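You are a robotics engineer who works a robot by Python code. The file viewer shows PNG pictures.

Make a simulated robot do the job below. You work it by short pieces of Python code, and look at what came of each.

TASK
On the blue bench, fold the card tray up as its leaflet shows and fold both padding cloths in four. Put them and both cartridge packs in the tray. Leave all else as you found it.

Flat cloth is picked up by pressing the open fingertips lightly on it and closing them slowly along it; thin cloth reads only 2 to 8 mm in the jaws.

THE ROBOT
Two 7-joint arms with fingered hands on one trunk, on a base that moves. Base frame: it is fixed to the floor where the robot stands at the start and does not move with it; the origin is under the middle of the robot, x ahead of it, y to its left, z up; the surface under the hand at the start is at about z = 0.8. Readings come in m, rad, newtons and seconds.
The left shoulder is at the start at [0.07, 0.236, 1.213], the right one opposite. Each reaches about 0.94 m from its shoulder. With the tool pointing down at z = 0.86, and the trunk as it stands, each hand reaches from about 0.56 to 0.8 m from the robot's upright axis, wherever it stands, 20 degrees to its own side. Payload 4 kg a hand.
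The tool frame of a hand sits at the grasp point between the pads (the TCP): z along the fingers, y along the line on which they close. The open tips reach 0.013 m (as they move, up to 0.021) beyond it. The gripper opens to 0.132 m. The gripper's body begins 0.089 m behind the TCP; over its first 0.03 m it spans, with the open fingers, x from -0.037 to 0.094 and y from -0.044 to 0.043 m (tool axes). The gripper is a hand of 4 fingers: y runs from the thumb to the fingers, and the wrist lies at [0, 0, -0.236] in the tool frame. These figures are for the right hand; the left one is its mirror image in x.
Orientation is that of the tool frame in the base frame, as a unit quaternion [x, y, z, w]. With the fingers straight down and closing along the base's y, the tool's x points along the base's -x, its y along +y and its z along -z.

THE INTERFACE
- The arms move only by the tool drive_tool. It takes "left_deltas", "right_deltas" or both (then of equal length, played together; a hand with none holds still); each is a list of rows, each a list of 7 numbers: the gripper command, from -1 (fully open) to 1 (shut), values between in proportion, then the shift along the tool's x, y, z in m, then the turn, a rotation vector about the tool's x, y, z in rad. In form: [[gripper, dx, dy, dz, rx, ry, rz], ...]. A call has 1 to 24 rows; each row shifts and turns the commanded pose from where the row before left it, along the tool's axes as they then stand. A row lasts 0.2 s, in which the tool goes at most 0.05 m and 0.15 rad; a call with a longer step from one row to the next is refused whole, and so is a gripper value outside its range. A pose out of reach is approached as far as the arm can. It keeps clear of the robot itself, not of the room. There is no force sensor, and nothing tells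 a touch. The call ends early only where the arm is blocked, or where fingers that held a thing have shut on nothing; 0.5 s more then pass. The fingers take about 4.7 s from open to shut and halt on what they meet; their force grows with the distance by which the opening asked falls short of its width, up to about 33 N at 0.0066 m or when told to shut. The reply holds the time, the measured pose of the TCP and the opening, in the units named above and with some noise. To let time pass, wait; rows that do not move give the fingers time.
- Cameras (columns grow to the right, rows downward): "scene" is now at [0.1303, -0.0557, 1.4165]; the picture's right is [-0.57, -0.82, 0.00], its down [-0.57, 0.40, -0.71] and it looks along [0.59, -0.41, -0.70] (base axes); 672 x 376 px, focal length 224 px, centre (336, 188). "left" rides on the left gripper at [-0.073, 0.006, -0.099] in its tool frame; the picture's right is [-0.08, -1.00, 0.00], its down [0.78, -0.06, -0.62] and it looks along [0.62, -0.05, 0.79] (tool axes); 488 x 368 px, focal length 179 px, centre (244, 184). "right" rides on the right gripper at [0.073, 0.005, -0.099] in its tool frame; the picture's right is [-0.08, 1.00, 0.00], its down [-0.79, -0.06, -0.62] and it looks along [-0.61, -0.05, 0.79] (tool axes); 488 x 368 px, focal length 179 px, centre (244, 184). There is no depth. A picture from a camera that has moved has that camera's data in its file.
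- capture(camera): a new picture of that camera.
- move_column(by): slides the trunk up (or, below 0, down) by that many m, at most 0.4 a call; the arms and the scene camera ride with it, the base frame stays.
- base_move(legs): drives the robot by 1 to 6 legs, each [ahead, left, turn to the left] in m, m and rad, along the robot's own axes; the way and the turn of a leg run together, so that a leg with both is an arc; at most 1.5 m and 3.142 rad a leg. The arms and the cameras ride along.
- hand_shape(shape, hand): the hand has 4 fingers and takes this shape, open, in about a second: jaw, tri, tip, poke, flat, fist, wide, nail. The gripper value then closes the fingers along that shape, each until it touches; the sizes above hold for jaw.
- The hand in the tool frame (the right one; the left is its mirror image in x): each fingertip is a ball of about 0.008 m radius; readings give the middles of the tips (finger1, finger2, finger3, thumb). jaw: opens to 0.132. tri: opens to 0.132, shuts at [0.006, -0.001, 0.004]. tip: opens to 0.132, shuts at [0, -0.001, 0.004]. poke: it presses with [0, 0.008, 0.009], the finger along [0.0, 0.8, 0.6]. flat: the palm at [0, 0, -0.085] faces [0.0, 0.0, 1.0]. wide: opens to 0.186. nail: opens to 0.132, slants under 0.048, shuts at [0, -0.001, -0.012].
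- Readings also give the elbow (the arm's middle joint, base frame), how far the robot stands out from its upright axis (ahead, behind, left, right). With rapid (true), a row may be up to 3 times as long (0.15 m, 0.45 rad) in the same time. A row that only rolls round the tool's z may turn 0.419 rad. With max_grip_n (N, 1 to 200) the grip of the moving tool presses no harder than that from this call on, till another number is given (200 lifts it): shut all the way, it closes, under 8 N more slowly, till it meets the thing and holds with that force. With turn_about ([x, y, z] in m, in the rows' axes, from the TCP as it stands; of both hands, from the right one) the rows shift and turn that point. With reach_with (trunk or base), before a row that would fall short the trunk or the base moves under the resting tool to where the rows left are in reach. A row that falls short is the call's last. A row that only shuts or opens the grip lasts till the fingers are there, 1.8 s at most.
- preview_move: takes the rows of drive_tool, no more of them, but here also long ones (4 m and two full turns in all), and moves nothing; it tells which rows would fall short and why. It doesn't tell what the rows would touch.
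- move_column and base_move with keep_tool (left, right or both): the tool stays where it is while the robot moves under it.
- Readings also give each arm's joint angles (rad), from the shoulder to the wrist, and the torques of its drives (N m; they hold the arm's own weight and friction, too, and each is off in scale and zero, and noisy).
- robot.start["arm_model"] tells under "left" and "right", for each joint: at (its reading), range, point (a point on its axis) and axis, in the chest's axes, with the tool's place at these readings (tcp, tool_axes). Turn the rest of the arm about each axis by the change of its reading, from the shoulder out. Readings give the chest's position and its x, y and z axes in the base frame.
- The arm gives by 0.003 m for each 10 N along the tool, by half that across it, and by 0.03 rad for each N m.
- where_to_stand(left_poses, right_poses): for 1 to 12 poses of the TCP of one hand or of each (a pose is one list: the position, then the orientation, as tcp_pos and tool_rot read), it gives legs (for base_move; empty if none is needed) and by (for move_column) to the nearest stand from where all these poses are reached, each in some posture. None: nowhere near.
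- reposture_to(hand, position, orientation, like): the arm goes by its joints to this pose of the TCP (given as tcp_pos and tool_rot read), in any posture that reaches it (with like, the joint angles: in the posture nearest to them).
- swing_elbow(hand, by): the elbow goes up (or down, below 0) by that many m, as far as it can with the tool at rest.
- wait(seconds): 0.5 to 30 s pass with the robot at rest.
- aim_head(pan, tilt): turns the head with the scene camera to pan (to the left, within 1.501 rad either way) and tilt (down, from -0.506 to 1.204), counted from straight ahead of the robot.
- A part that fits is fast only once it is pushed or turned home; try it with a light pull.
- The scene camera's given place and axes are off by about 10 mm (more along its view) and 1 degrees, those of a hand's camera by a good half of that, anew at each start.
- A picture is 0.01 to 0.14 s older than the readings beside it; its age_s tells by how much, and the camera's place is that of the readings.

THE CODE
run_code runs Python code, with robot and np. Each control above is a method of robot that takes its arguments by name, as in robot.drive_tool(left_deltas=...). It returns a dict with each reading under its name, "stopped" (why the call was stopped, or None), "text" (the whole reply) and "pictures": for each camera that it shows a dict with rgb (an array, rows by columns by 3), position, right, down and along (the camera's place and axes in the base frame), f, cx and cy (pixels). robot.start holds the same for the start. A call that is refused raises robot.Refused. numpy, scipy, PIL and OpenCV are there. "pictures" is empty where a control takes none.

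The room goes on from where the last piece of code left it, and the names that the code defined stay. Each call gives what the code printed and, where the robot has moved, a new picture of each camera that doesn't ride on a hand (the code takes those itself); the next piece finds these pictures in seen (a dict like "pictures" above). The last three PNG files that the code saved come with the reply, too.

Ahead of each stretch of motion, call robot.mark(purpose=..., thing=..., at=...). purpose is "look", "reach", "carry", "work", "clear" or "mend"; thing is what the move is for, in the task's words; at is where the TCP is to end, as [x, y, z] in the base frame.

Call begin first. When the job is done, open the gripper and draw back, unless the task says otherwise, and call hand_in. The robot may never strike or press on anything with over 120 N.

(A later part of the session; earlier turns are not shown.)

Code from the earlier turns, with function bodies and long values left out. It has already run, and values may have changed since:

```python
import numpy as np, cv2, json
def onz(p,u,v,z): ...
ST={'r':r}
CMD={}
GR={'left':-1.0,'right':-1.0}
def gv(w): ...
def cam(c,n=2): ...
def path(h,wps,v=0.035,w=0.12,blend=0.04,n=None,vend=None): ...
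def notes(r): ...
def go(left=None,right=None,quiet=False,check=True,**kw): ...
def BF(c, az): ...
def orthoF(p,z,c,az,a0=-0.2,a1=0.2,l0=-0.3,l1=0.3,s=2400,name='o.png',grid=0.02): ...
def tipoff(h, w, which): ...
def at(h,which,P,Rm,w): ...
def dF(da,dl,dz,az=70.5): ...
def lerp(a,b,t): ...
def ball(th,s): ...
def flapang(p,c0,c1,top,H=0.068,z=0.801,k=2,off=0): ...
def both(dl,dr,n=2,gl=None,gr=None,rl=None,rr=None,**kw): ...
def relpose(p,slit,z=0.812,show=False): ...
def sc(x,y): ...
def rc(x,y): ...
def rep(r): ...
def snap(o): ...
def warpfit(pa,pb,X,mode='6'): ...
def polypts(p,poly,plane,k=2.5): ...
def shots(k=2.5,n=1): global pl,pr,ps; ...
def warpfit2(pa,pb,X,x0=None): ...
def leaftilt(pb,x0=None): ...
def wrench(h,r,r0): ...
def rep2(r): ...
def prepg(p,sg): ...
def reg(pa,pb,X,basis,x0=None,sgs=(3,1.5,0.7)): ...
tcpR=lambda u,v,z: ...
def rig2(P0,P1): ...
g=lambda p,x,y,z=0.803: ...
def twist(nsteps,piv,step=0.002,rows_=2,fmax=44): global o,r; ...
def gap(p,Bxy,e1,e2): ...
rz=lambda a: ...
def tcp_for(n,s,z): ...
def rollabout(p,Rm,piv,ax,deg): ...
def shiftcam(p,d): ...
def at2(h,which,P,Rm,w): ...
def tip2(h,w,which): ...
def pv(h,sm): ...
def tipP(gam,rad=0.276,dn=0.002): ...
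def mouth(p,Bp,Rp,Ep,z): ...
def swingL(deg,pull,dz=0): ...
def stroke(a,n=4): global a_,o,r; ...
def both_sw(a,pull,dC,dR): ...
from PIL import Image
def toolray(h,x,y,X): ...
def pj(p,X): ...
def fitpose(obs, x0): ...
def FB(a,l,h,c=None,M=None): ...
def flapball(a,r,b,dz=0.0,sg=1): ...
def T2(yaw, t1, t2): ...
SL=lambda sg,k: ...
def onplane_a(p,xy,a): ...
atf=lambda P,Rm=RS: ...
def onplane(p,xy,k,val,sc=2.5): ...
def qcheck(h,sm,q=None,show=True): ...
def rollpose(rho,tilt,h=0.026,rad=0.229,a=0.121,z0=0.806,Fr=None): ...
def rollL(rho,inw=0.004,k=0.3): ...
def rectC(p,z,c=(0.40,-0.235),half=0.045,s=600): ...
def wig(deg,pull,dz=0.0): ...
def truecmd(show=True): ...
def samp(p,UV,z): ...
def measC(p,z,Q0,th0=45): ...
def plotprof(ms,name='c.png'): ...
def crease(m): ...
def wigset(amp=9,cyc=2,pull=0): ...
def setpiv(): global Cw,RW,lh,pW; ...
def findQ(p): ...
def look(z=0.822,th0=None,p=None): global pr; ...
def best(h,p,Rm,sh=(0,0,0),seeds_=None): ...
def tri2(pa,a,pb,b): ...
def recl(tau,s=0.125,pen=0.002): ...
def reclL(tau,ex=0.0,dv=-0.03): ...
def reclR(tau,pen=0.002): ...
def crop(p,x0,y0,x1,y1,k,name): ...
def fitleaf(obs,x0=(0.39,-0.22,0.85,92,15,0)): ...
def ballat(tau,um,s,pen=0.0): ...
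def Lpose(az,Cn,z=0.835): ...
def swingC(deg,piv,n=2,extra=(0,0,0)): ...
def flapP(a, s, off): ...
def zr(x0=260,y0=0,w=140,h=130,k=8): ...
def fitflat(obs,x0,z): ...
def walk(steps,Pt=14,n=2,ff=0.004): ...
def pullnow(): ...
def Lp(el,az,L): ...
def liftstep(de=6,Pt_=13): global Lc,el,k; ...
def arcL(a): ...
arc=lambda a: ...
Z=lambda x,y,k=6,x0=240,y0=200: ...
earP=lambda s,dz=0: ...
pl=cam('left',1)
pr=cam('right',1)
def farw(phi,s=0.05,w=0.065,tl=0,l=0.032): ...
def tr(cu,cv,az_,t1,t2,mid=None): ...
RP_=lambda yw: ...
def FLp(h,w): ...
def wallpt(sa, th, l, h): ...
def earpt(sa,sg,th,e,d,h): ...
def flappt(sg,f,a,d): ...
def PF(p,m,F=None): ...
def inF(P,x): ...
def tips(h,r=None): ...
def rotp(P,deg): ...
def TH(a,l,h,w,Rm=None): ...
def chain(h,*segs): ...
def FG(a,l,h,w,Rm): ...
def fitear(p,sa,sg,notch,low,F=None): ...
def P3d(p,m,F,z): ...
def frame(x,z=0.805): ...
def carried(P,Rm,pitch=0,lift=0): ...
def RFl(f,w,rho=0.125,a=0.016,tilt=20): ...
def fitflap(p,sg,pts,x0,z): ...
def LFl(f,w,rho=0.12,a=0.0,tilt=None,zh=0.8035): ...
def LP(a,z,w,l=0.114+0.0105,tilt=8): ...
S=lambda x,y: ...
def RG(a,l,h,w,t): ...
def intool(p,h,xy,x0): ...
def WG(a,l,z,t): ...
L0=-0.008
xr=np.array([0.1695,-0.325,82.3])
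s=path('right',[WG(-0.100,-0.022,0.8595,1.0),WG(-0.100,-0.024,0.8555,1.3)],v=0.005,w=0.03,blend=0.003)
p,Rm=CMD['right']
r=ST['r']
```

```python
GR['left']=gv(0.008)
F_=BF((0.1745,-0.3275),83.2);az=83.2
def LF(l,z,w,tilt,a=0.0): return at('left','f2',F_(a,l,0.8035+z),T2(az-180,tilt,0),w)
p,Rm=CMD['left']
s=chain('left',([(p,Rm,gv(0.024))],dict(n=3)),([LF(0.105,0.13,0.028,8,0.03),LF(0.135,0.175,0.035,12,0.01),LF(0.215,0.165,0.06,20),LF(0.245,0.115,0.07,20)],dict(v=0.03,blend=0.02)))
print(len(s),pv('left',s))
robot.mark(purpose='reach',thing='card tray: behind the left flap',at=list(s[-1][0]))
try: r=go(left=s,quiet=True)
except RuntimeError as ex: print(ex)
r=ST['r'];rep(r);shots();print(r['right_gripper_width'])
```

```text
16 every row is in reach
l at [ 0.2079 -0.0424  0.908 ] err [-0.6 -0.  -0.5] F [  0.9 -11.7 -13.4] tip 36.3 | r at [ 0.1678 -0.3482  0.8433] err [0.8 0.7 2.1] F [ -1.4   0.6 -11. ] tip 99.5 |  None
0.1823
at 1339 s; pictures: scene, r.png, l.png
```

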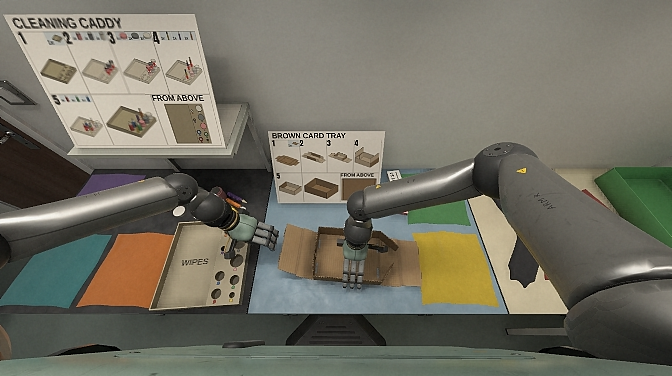

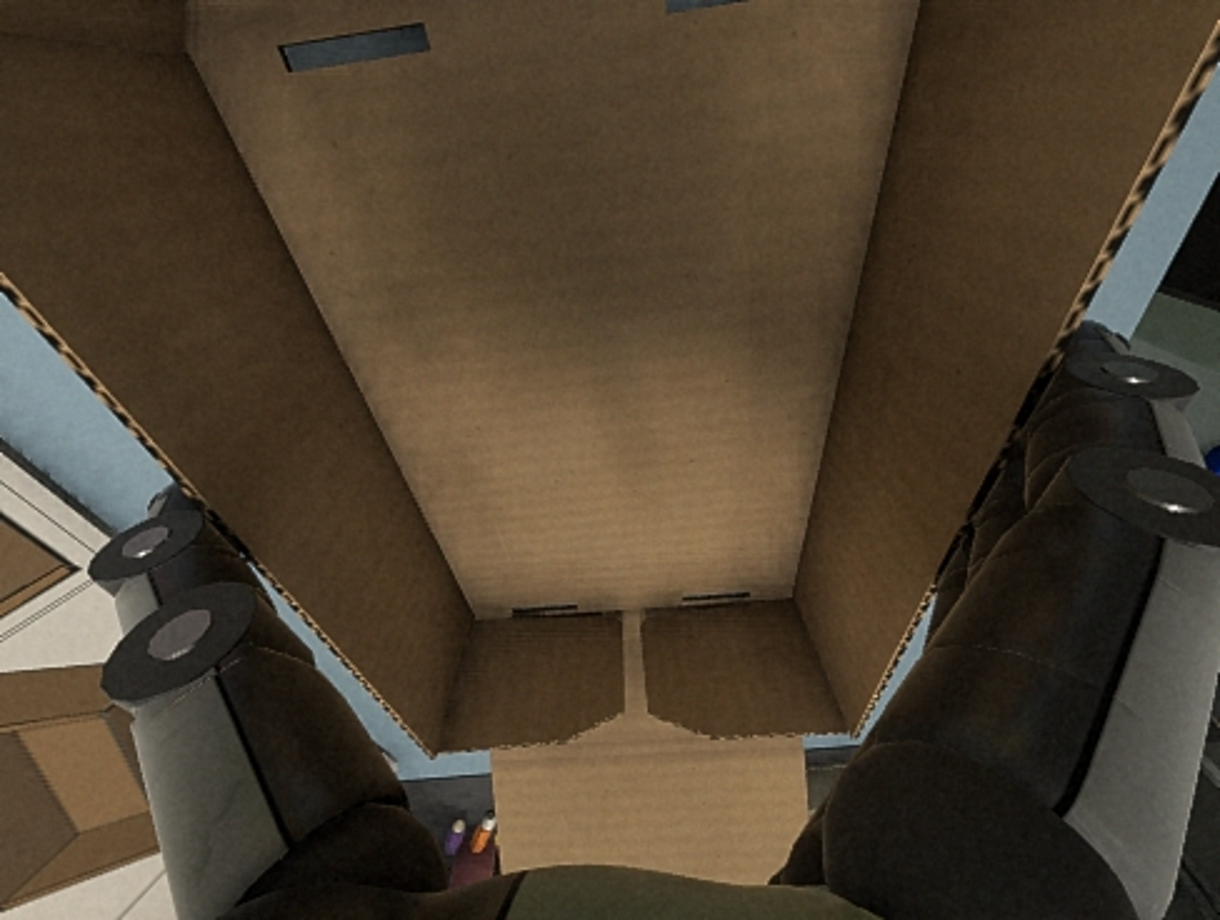

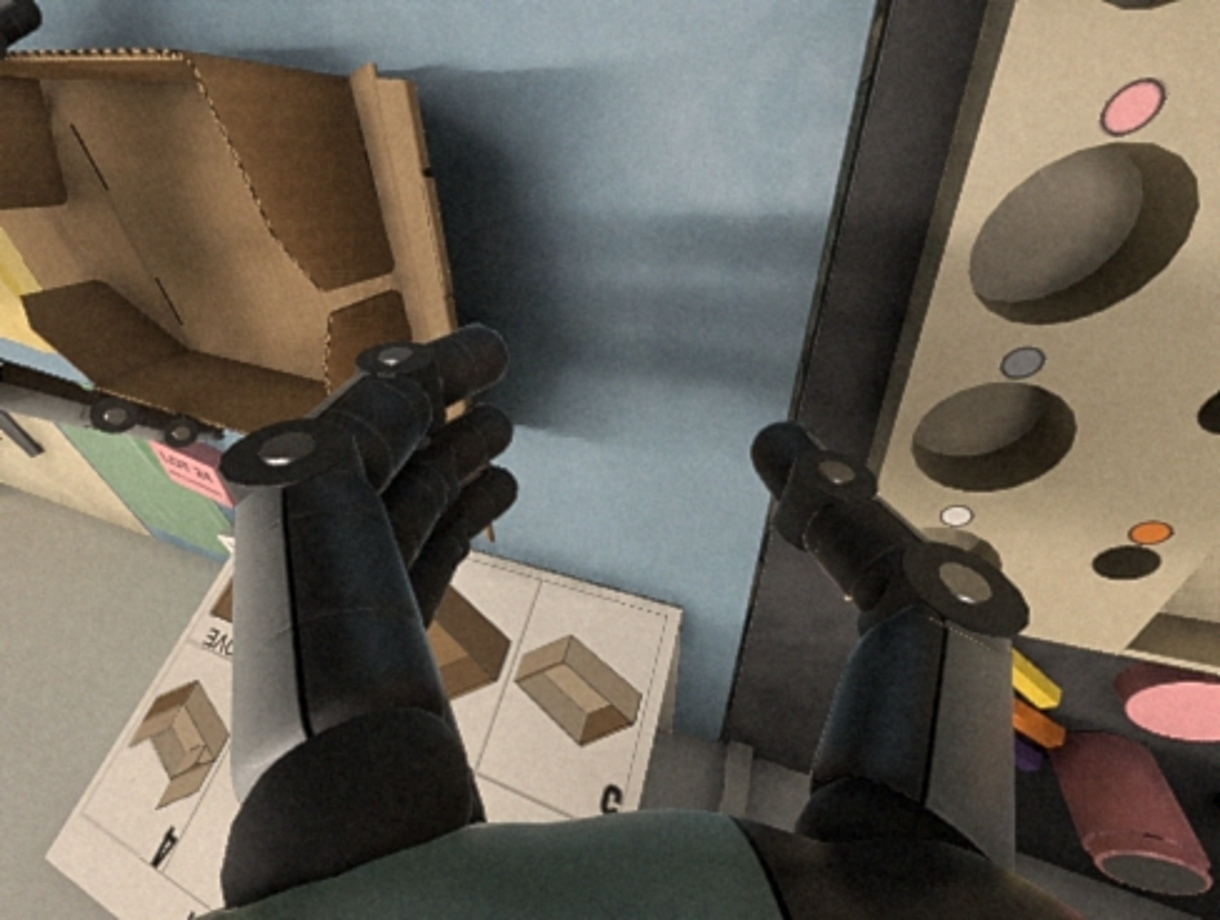

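```python
y=fitflap(pl,1,[((411,82),(-0.081,0.146)),((492,540),(0.081,0.146)),((373,65),(-0.0875,0.08)),((106,189),(SL(-1,2),None)),((73,124),(SL(-1,3),None)),((158,279),(SL(-1,1),None)),((181,324),(SL(-1,0),None)),((187,55),((-0.089,0.109,0.0645),None))],(0.175,-0.3275,83,50),0.805)
obs2=[(pr,2.5,(284,59),SL(-1,0)),(pr,2.5,(427,37),SL(-1,1)),(pr,2.5,(513,611),SL(1,0)),(pr,2.5,(577,606),SL(1,1)),(pr,2.5,(683,600),SL(1,2)),(pr,2.5,(749,594),SL(1,3))]
x2=fitflat(obs2,(0.17,-0.33,83),0.8025)
ps=cam('scene',2);crop(ps,250,170,450,310,6,'s.png')
```

```text
flapfit [ 0.1839 -0.3283 84.7368 39.5535] 19.4
flat [ 0.1743 -0.3282 83.406 ] rms 1.77
at 1339 s; pictures: s.png
```

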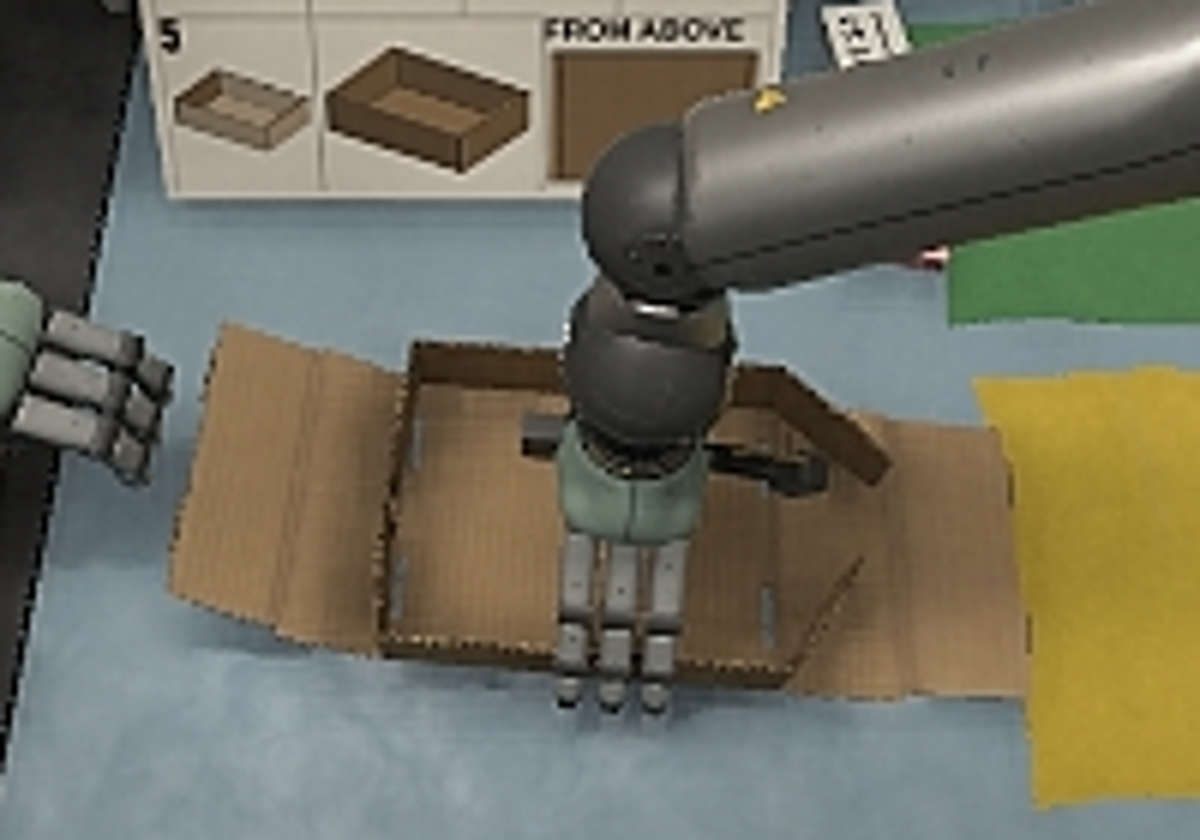

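```python
F_=BF((0.179,-0.3283),83.8);az=83.8
def tippos(phi,rho=0.05,f=90):
    b1=np.radians(min(phi*0.55,90));ph=np.radians(phi)
    H2=np.array([0.114,0.07])+0.01*np.array([-np.sin(b1),np.cos(b1)])
    return H2+rho*np.array([-np.sin(ph),np.cos(ph)])+0.0095*np.array([np.cos(ph),np.sin(ph)])
s=chain('left',([LF(0.256,0.085,0.045,36),LF(0.245,0.064,0.04,42)],dict(v=0.02,w=0.1,blend=0.01)),
 ([LF(0.232,0.068,0.04,42),LF(0.203,0.096,0.04,40),LF(0.168,0.118,0.045,36),LF(0.135,0.128,0.05,32),LF(*tippos(0),0.05,31),LF(*tippos(30),0.055,28),LF(*tippos(60),0.06,25),LF(*tippos(88),0.062,21)],dict(v=0.014,w=0.1,blend=0.008)))
print(len(s),pv('left',s))
robot.mark(purpose='work',thing='card tray: roll the left flap over',at=list(s[-1][0]))
try: r=go(left=s,quiet=True,max_grip_n=12)
except RuntimeError as ex: print(ex)
r=ST['r'];rep(r);shots();print(r['right_gripper_width'],r['left_gripper_width'])
```

```text
26 every row is in reach
l at [ 0.1899 -0.2342  0.8826] err [ 0.7 -0.4  0.5] F [-1.6 -5.9 -5. ] tip 32.0 | r at [ 0.1675 -0.3483  0.8433] err [0.6 0.5 2.1] F [ -1.8   0.6 -11.1] tip 99.5 |  None
0.1843 0.0616
at 1345 s; pictures: scene, r.png, l.png
```

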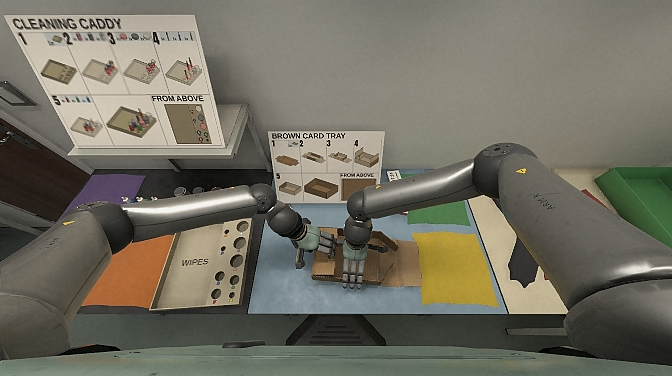

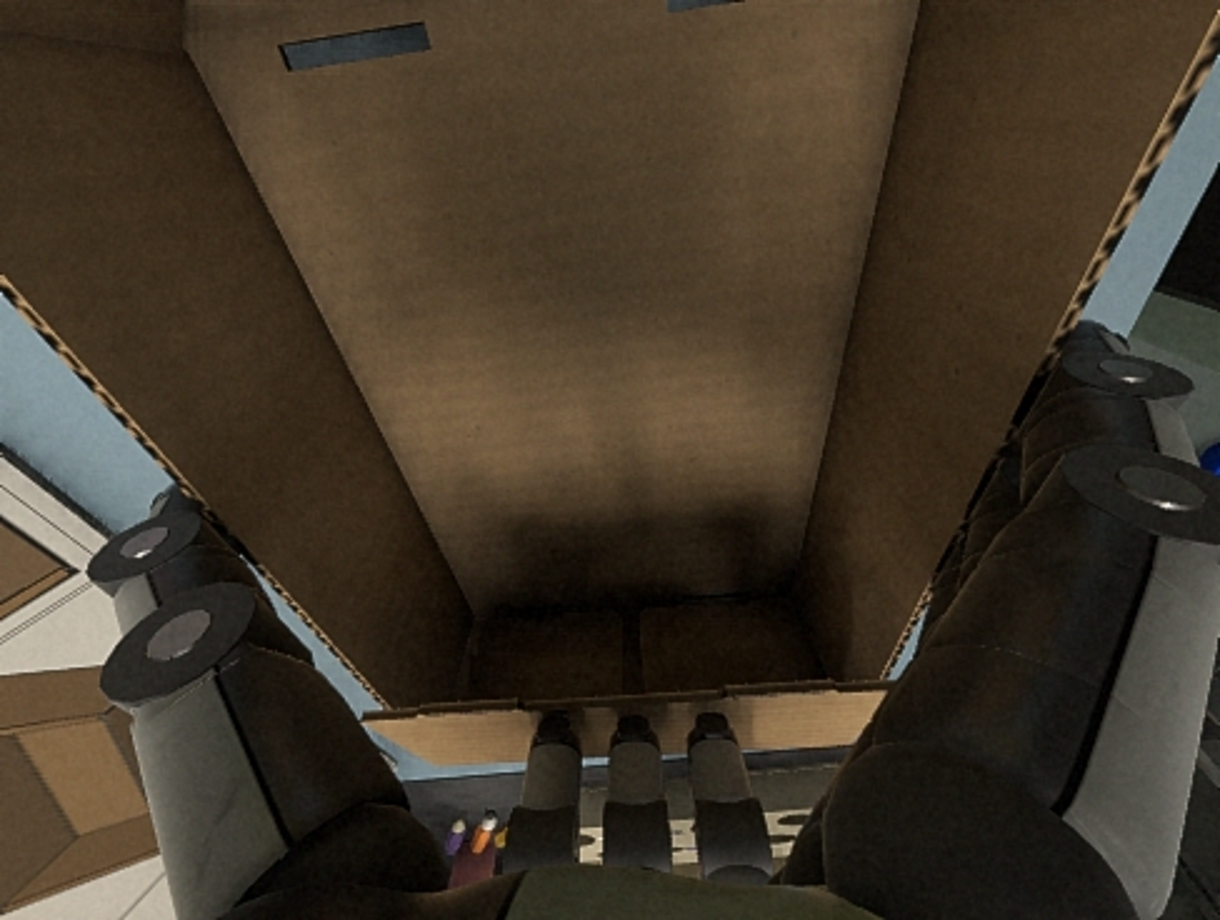

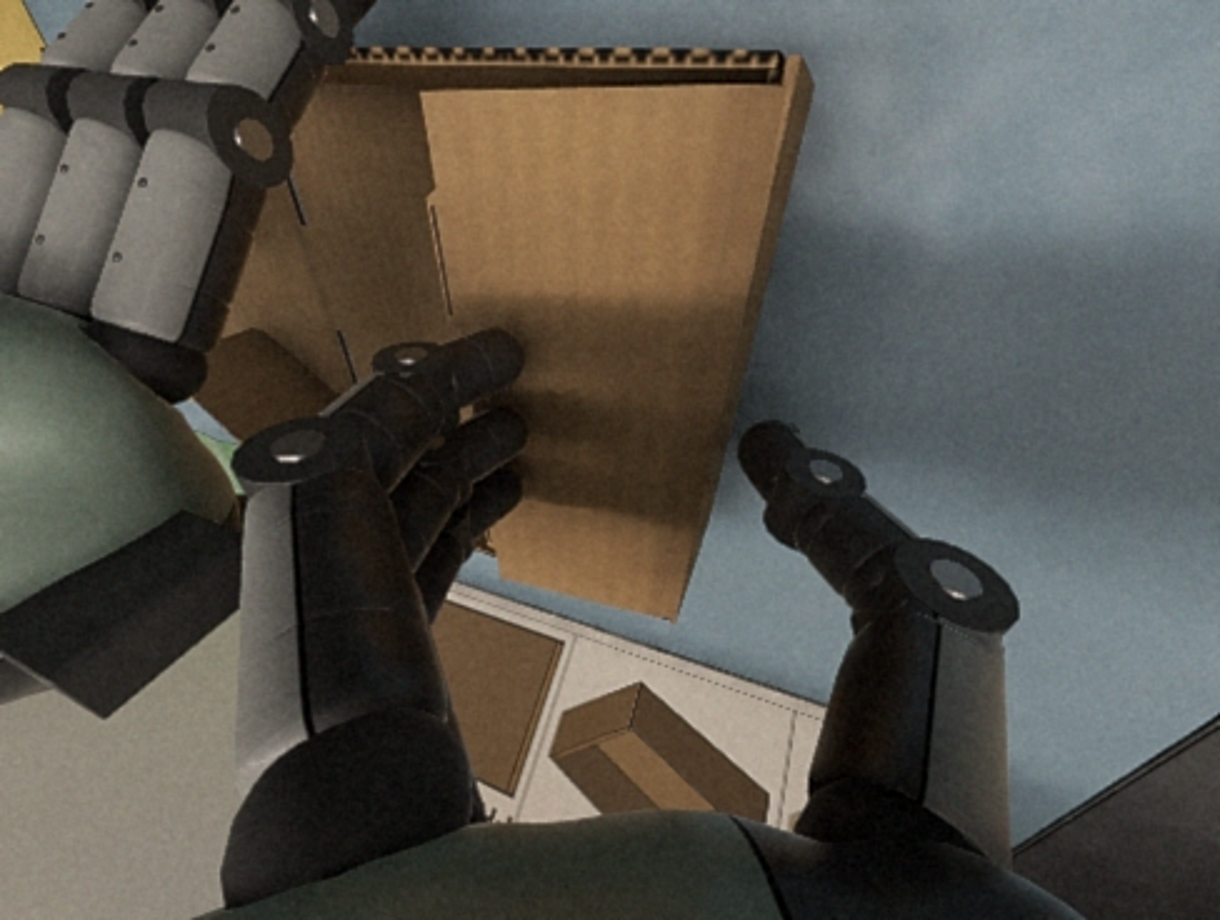

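```python
def RL(phi,rho,tau,lt=0.1245):
    lf,zf=tippos(phi,rho);dd=(lt-lf)/np.cos(np.radians(tau));return LF(lf,zf,dd-0.0175,tau)
for phi,rho,tau in ((105,0.05,18),(120,0.049,14),(135,0.047,10),(150,0.044,7),(165,0.041,5)):
    print(phi,tippos(phi,rho).round(4),round(0.066*(1-RL(phi,rho,tau)[2]),4))
s=path('left',[RL(105,0.05,18),RL(120,0.049,14),RL(135,0.047,10)],n=8,blend=0.004);print(pv('left',s))
try: r=go(left=s,quiet=True)
except RuntimeError as ex: print(ex)
r=ST['r'];rep(r);shots();print(r['right_gripper_width'],r['left_gripper_width'])
```

```text
105 [0.0548 0.0716] 0.0558
120 [0.0577 0.0578] 0.0514
135 [0.0644 0.0462] 0.0435
150 [0.0739 0.038 ] 0.0335
165 [0.0842 0.0329] 0.0229
every row is in reach
l at [ 0.1899 -0.2347  0.8516] err [ 0.7 -0.4  2.1] F [-1.4 -2.1  2.9] tip 23.3 | r at [ 0.1671 -0.3492  0.8431] err [ 0.1 -0.3  1.9] F [ -1.8  -0.1 -11.3] tip 99.5 |  None
0.1841 0.0447
at 1347 s; pictures: scene, r.png, l.png
```

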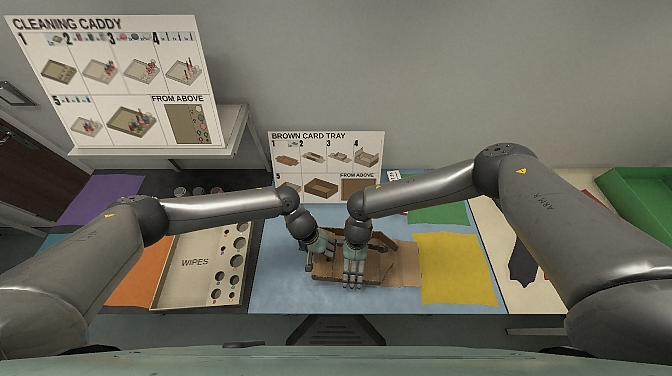

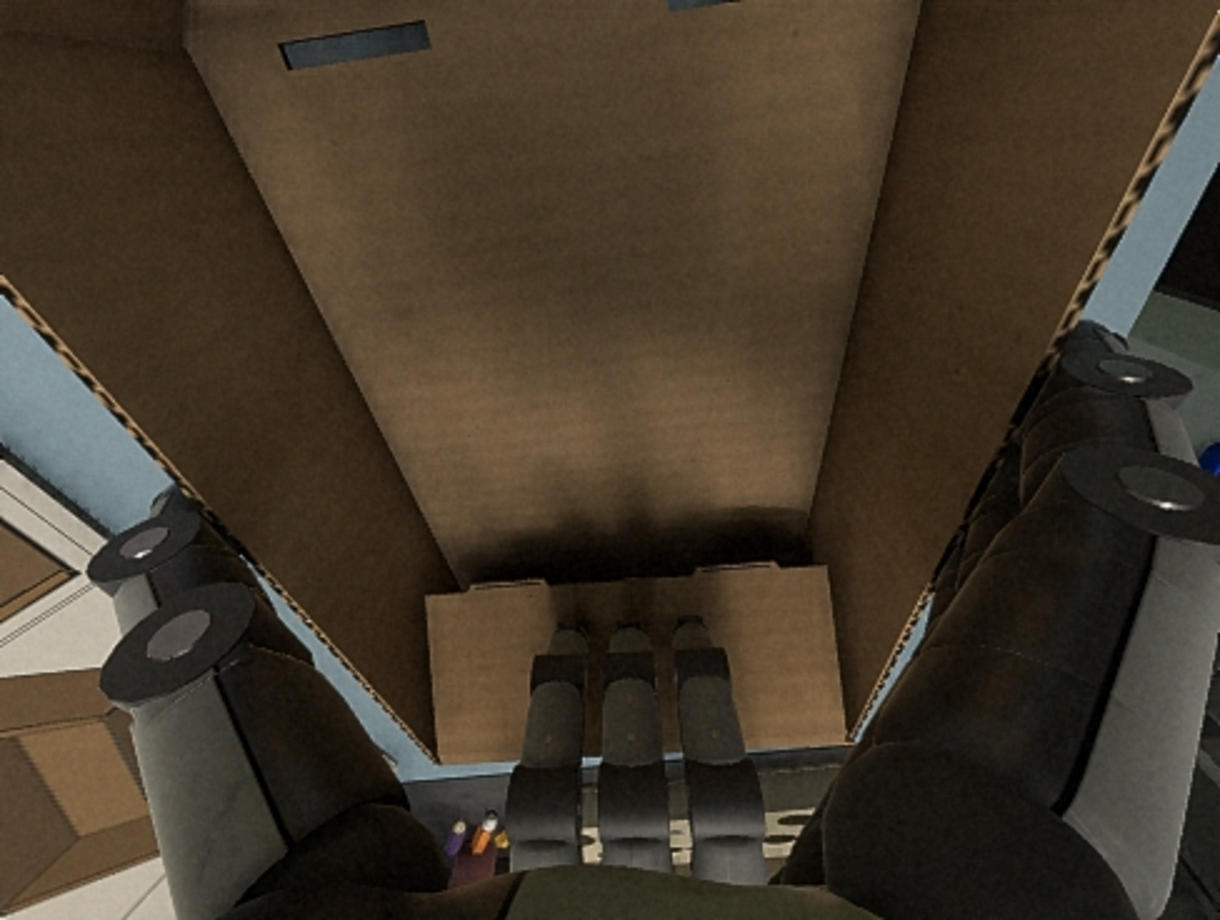

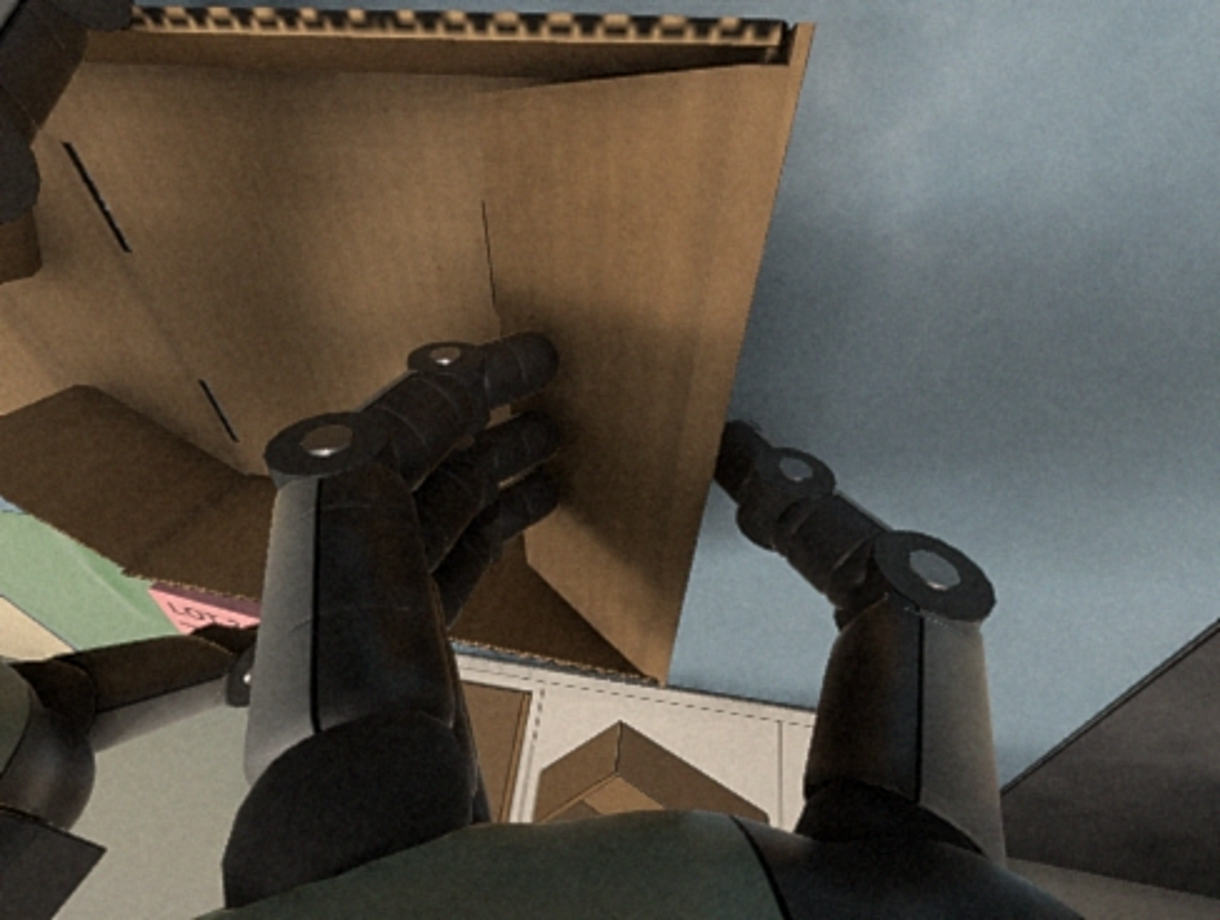

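```python
s=path('left',[RL(150,0.045,7),RL(165,0.043,5),RL(176,0.043,4)],n=9,blend=0.004);print(pv('left',s))
try: r=go(left=s,quiet=True,max_grip_n=20)
except RuntimeError as ex: print(ex)
r=ST['r'];rep(r);shots();print(r['right_gripper_width'],r['left_gripper_width'],np.round(r['left_fingertips'],4),notes(r))
```

```text
every row is in reach
l at [ 0.1907 -0.2243  0.8361] err [ 0.1 -3.   0.9] F [-2.6 -5.9  1.4] tip 15.8 | r at [ 0.1672 -0.3492  0.8432] err [ 0.2 -0.3  2. ] F [ -2.8   0.4 -10.1] tip 99.5 |  None
0.1841 0.0278 [[-0.0229  0.0221  0.0058]
 [-0.0003  0.0217  0.0054]
 [ 0.0222  0.0217  0.0052]
 [-0.0005 -0.0191  0.0017]] ["left joints allow a turn about the tool's z of: [4.363, -5.236]"]
at 1350 s; pictures: scene, r.png, l.png
```

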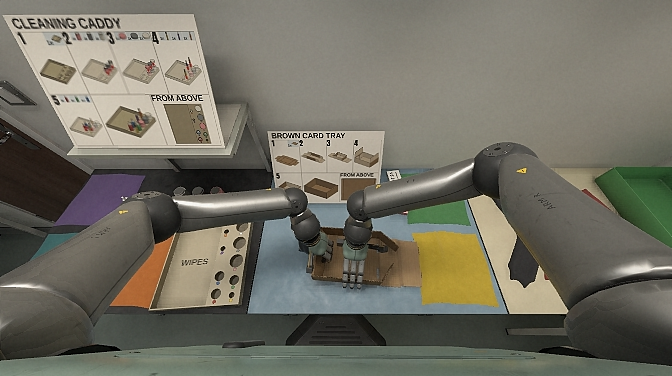

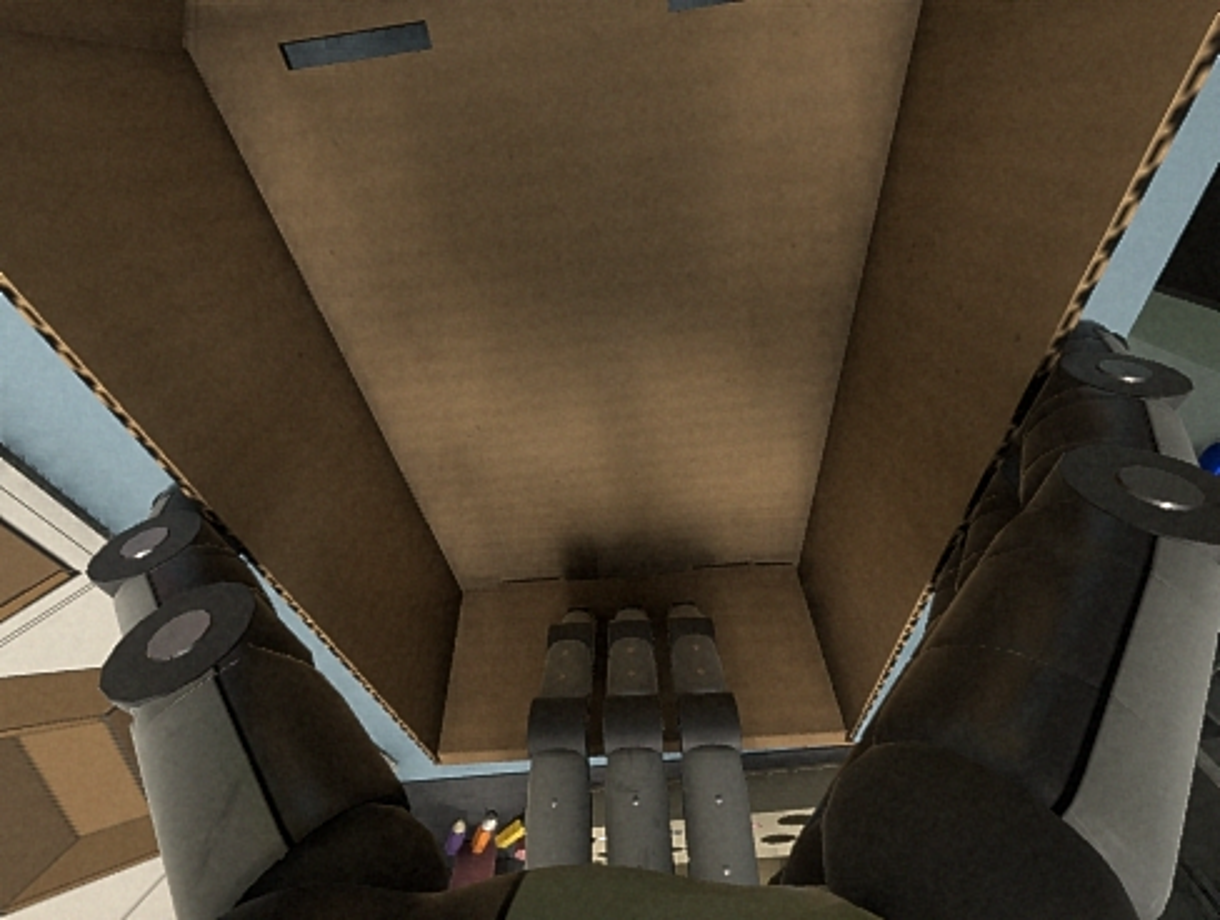

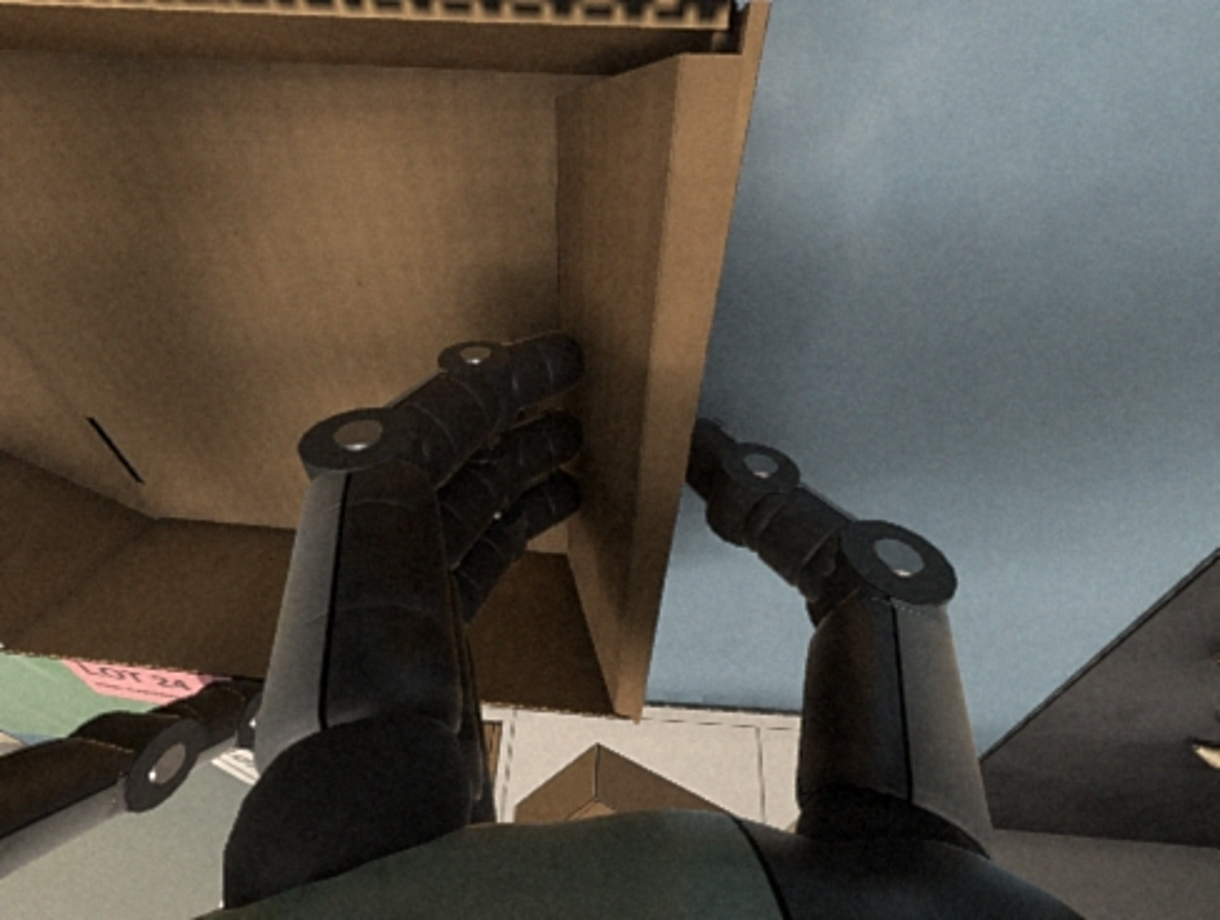

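```python
p,Rm=CMD['left']
try: r=go(left=[(p,Rm,1.0)]*2,quiet=True,max_grip_n=32)
except RuntimeError as ex: print(ex)
r=ST['r'];rep(r);shots();print(r['right_gripper_width'],r['left_gripper_width'],np.round(r['left_fingertips'],4),notes(r))
```

```text
l at [ 0.1906 -0.2232  0.8357] err [-0.1 -1.9  0.5] F [-2.3 -5.7 -0.6] tip 12.6 | r at [ 0.1671 -0.3491  0.8431] err [ 0.1 -0.2  1.9] F [ -2.4   0.4 -11.2] tip 99.5 |  None
0.1841 0.0226 [[-0.0231  0.0189  0.0046]
 [ 0.      0.0188  0.005 ]
 [ 0.0238  0.018   0.005 ]
 [ 0.     -0.0166  0.0011]] ["left joints allow a turn about the tool's z of: [4.363, -5.236]"]
at 1351 s; pictures: scene, r.png, l.png
```

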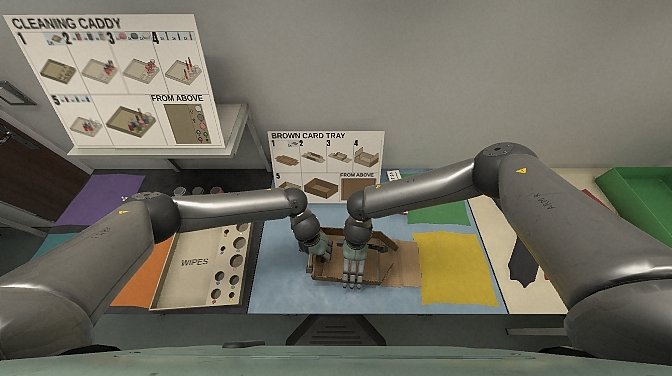

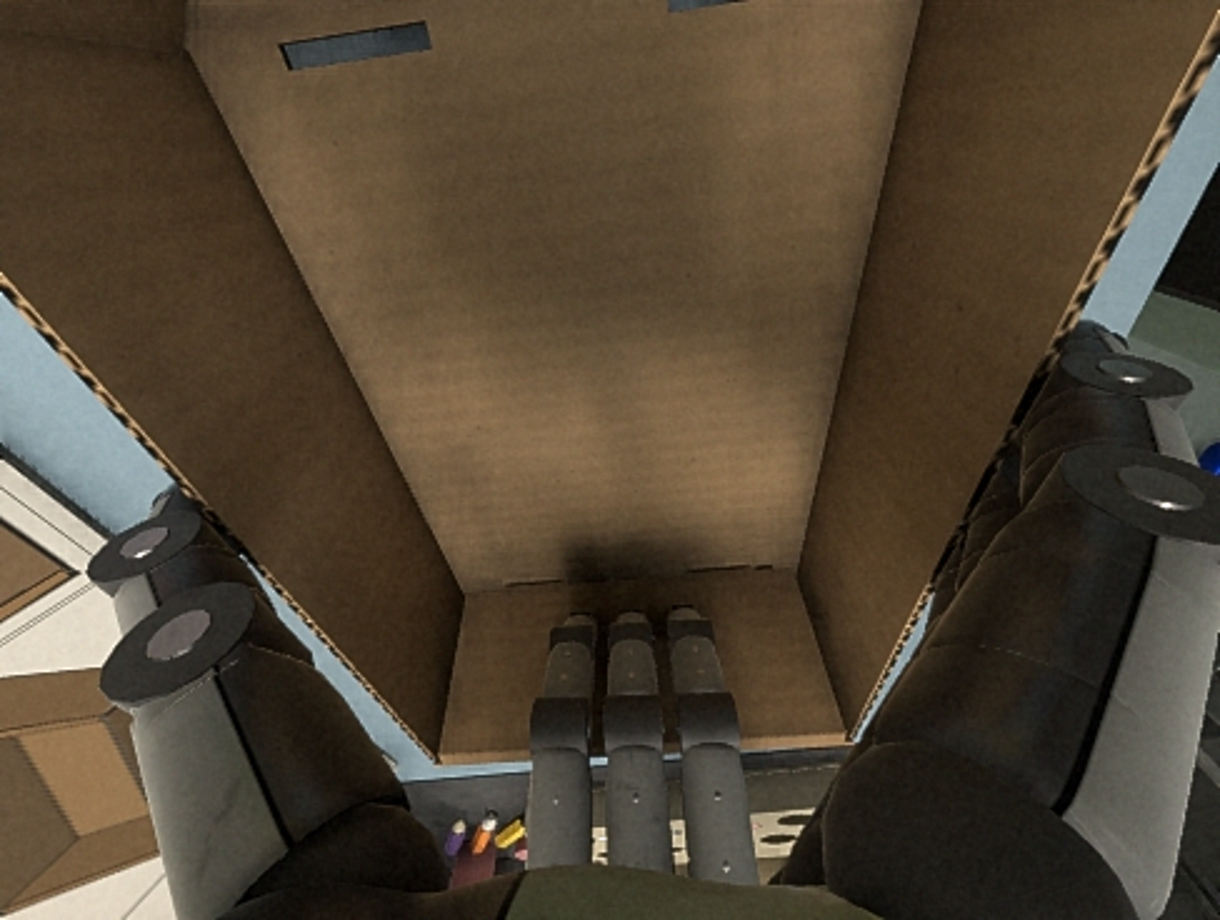

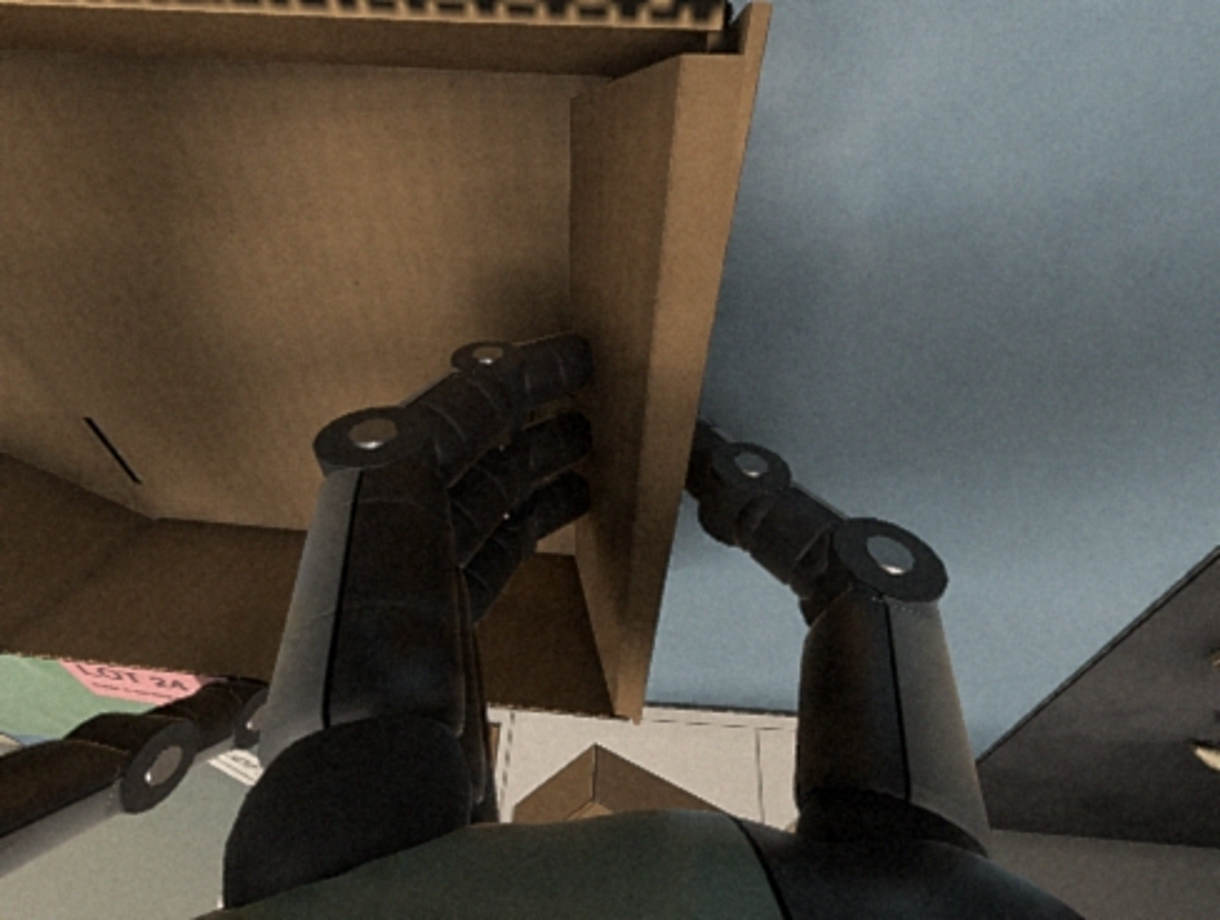

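```python
x2=np.array([0.1743,-0.3282,83.406])
for xy in ((504,584),(565,579),(690,570),(772,566),(545,609),(716,597)): print(inF(onz(pr,xy[0]/2.5,xy[1]/2.5,0.8025),x2))
GR['left']=gv(0.022)
def LPz(z,w,tau,lt=0.126): return at('left','thumb',F_(0,lt,0.8035+z),T2(az-180,tau,0),w)
s=chain('left',([(p,Rm,gv(0.028))],dict(n=1)),([LPz(0.0145,0.03,1)],dict(n=3)))
e=LPz(0.0145,0.018,1)
try:
    r=go(left=s,quiet=True);print(r['left_gripper_width'])
    r=go(left=[(e[0],e[1],gv(0.018)),(e[0],e[1],1.0),(e[0],e[1],1.0)],quiet=True,max_grip_n=32)
except RuntimeError as ex: print(ex)
r=ST['r'];rep(r);shots();print(r['right_gripper_width'],r['left_gripper_width'],np.round(r['left_fingertips'],4),notes(r))
```

```text
[ 0.0609  0.0881 -0.0035]
[ 0.0298  0.0882 -0.0035]
[-0.0324  0.0895 -0.0035]
[-0.0726  0.0918 -0.0035]
[ 0.0451  0.1127 -0.0035]
[-0.046   0.1143 -0.0035]
0.032
l at [ 0.1905 -0.22    0.8204] err [-0.1  1.4 -1.9] F [-2.2  0.3 -2.6] tip 5.9 | r at [ 0.1666 -0.3502  0.8429] err [-0.3 -1.3  1.7] F [ -3.8  -2.9 -10.3] tip 97.6 |  None
0.1833 0.0177 [[-0.0229  0.0122  0.0022]
 [ 0.0001  0.0115  0.0026]
 [ 0.0234  0.0112  0.0026]
 [ 0.     -0.0096 -0.0004]] ["left joints allow a turn about the tool's z of: [4.363, -5.236]"]
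at 1354 s; pictures: scene, r.png, l.png
```

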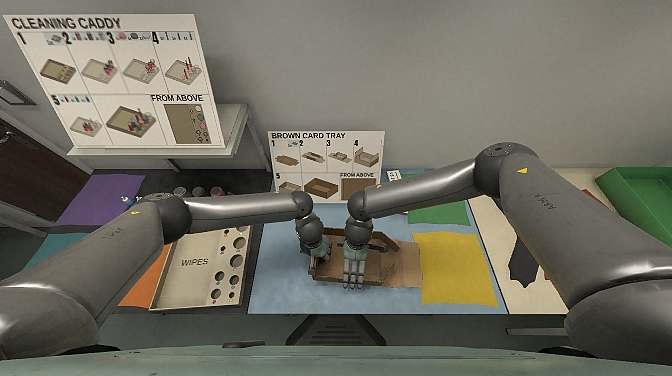

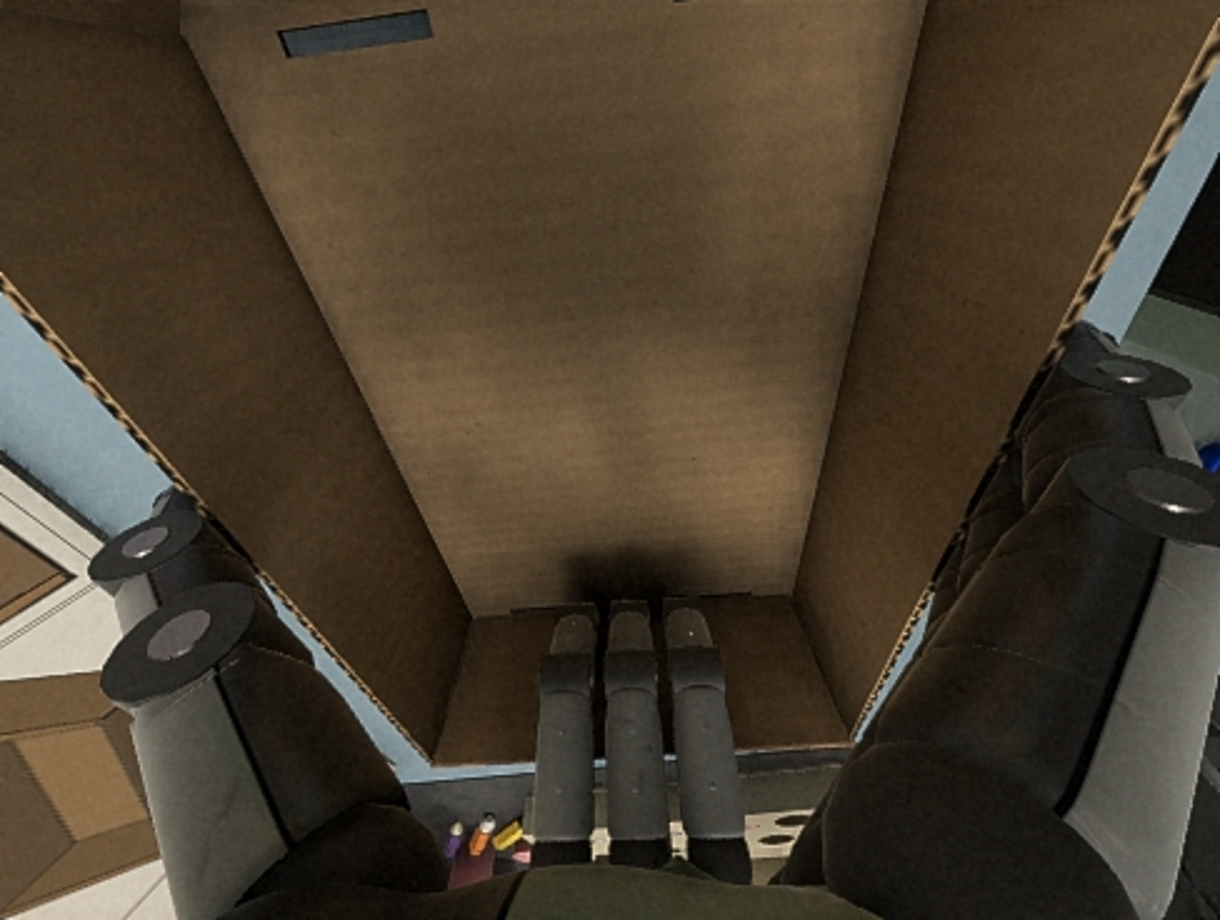

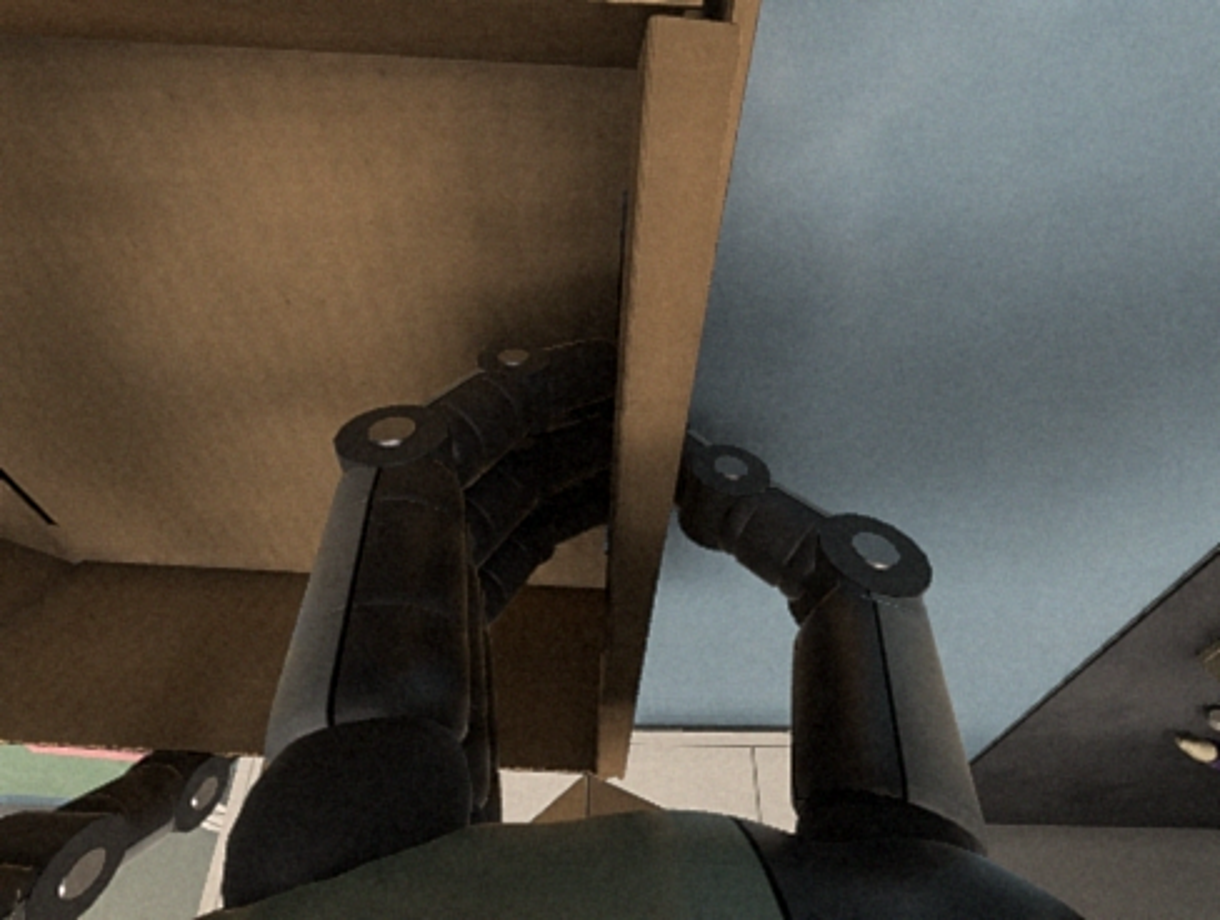

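```python
print(r['text'][-400:])
pr=cam('right',8);pl=cam('left',8)
def cropg(p,x0,y0,x1,y1,k,name,gain=1.8):
    a=np.clip(np.asarray(p['rgb'][y0:y1,x0:x1],float)*gain,0,255).astype(np.uint8)
    Image.fromarray(a).resize(((x1-x0)*k,(y1-y0)*k),Image.BICUBIC).save(name)
cropg(pr,160,215,350,320,7,'a.png',2.2);cropg(pl,200,0,330,230,5,'b.png',1.6)
```

```text
1]
right_elbow: [0.315, -0.4038, 1.313]
left joints allow a turn about the tool's z of: [4.363, -5.236]
trunk travel left (down, up): [-0.936, 0.004]
robot x, y, heading: [-0.0128, -0.0435, -0.167]
stands out: [0.49, 0.29, 0.4, 0.37]
chest position: [-0.0064, -0.0427, 1.4564]
chest axes: [[0.9866, -0.1631, -0.0033], [0.1631, 0.9866, -0.0002], [0.0033, -0.0003, 1.0]]
head pan, tilt: [-0.002, 0.998]
at 1354 s; pictures: a.png, b.png
```

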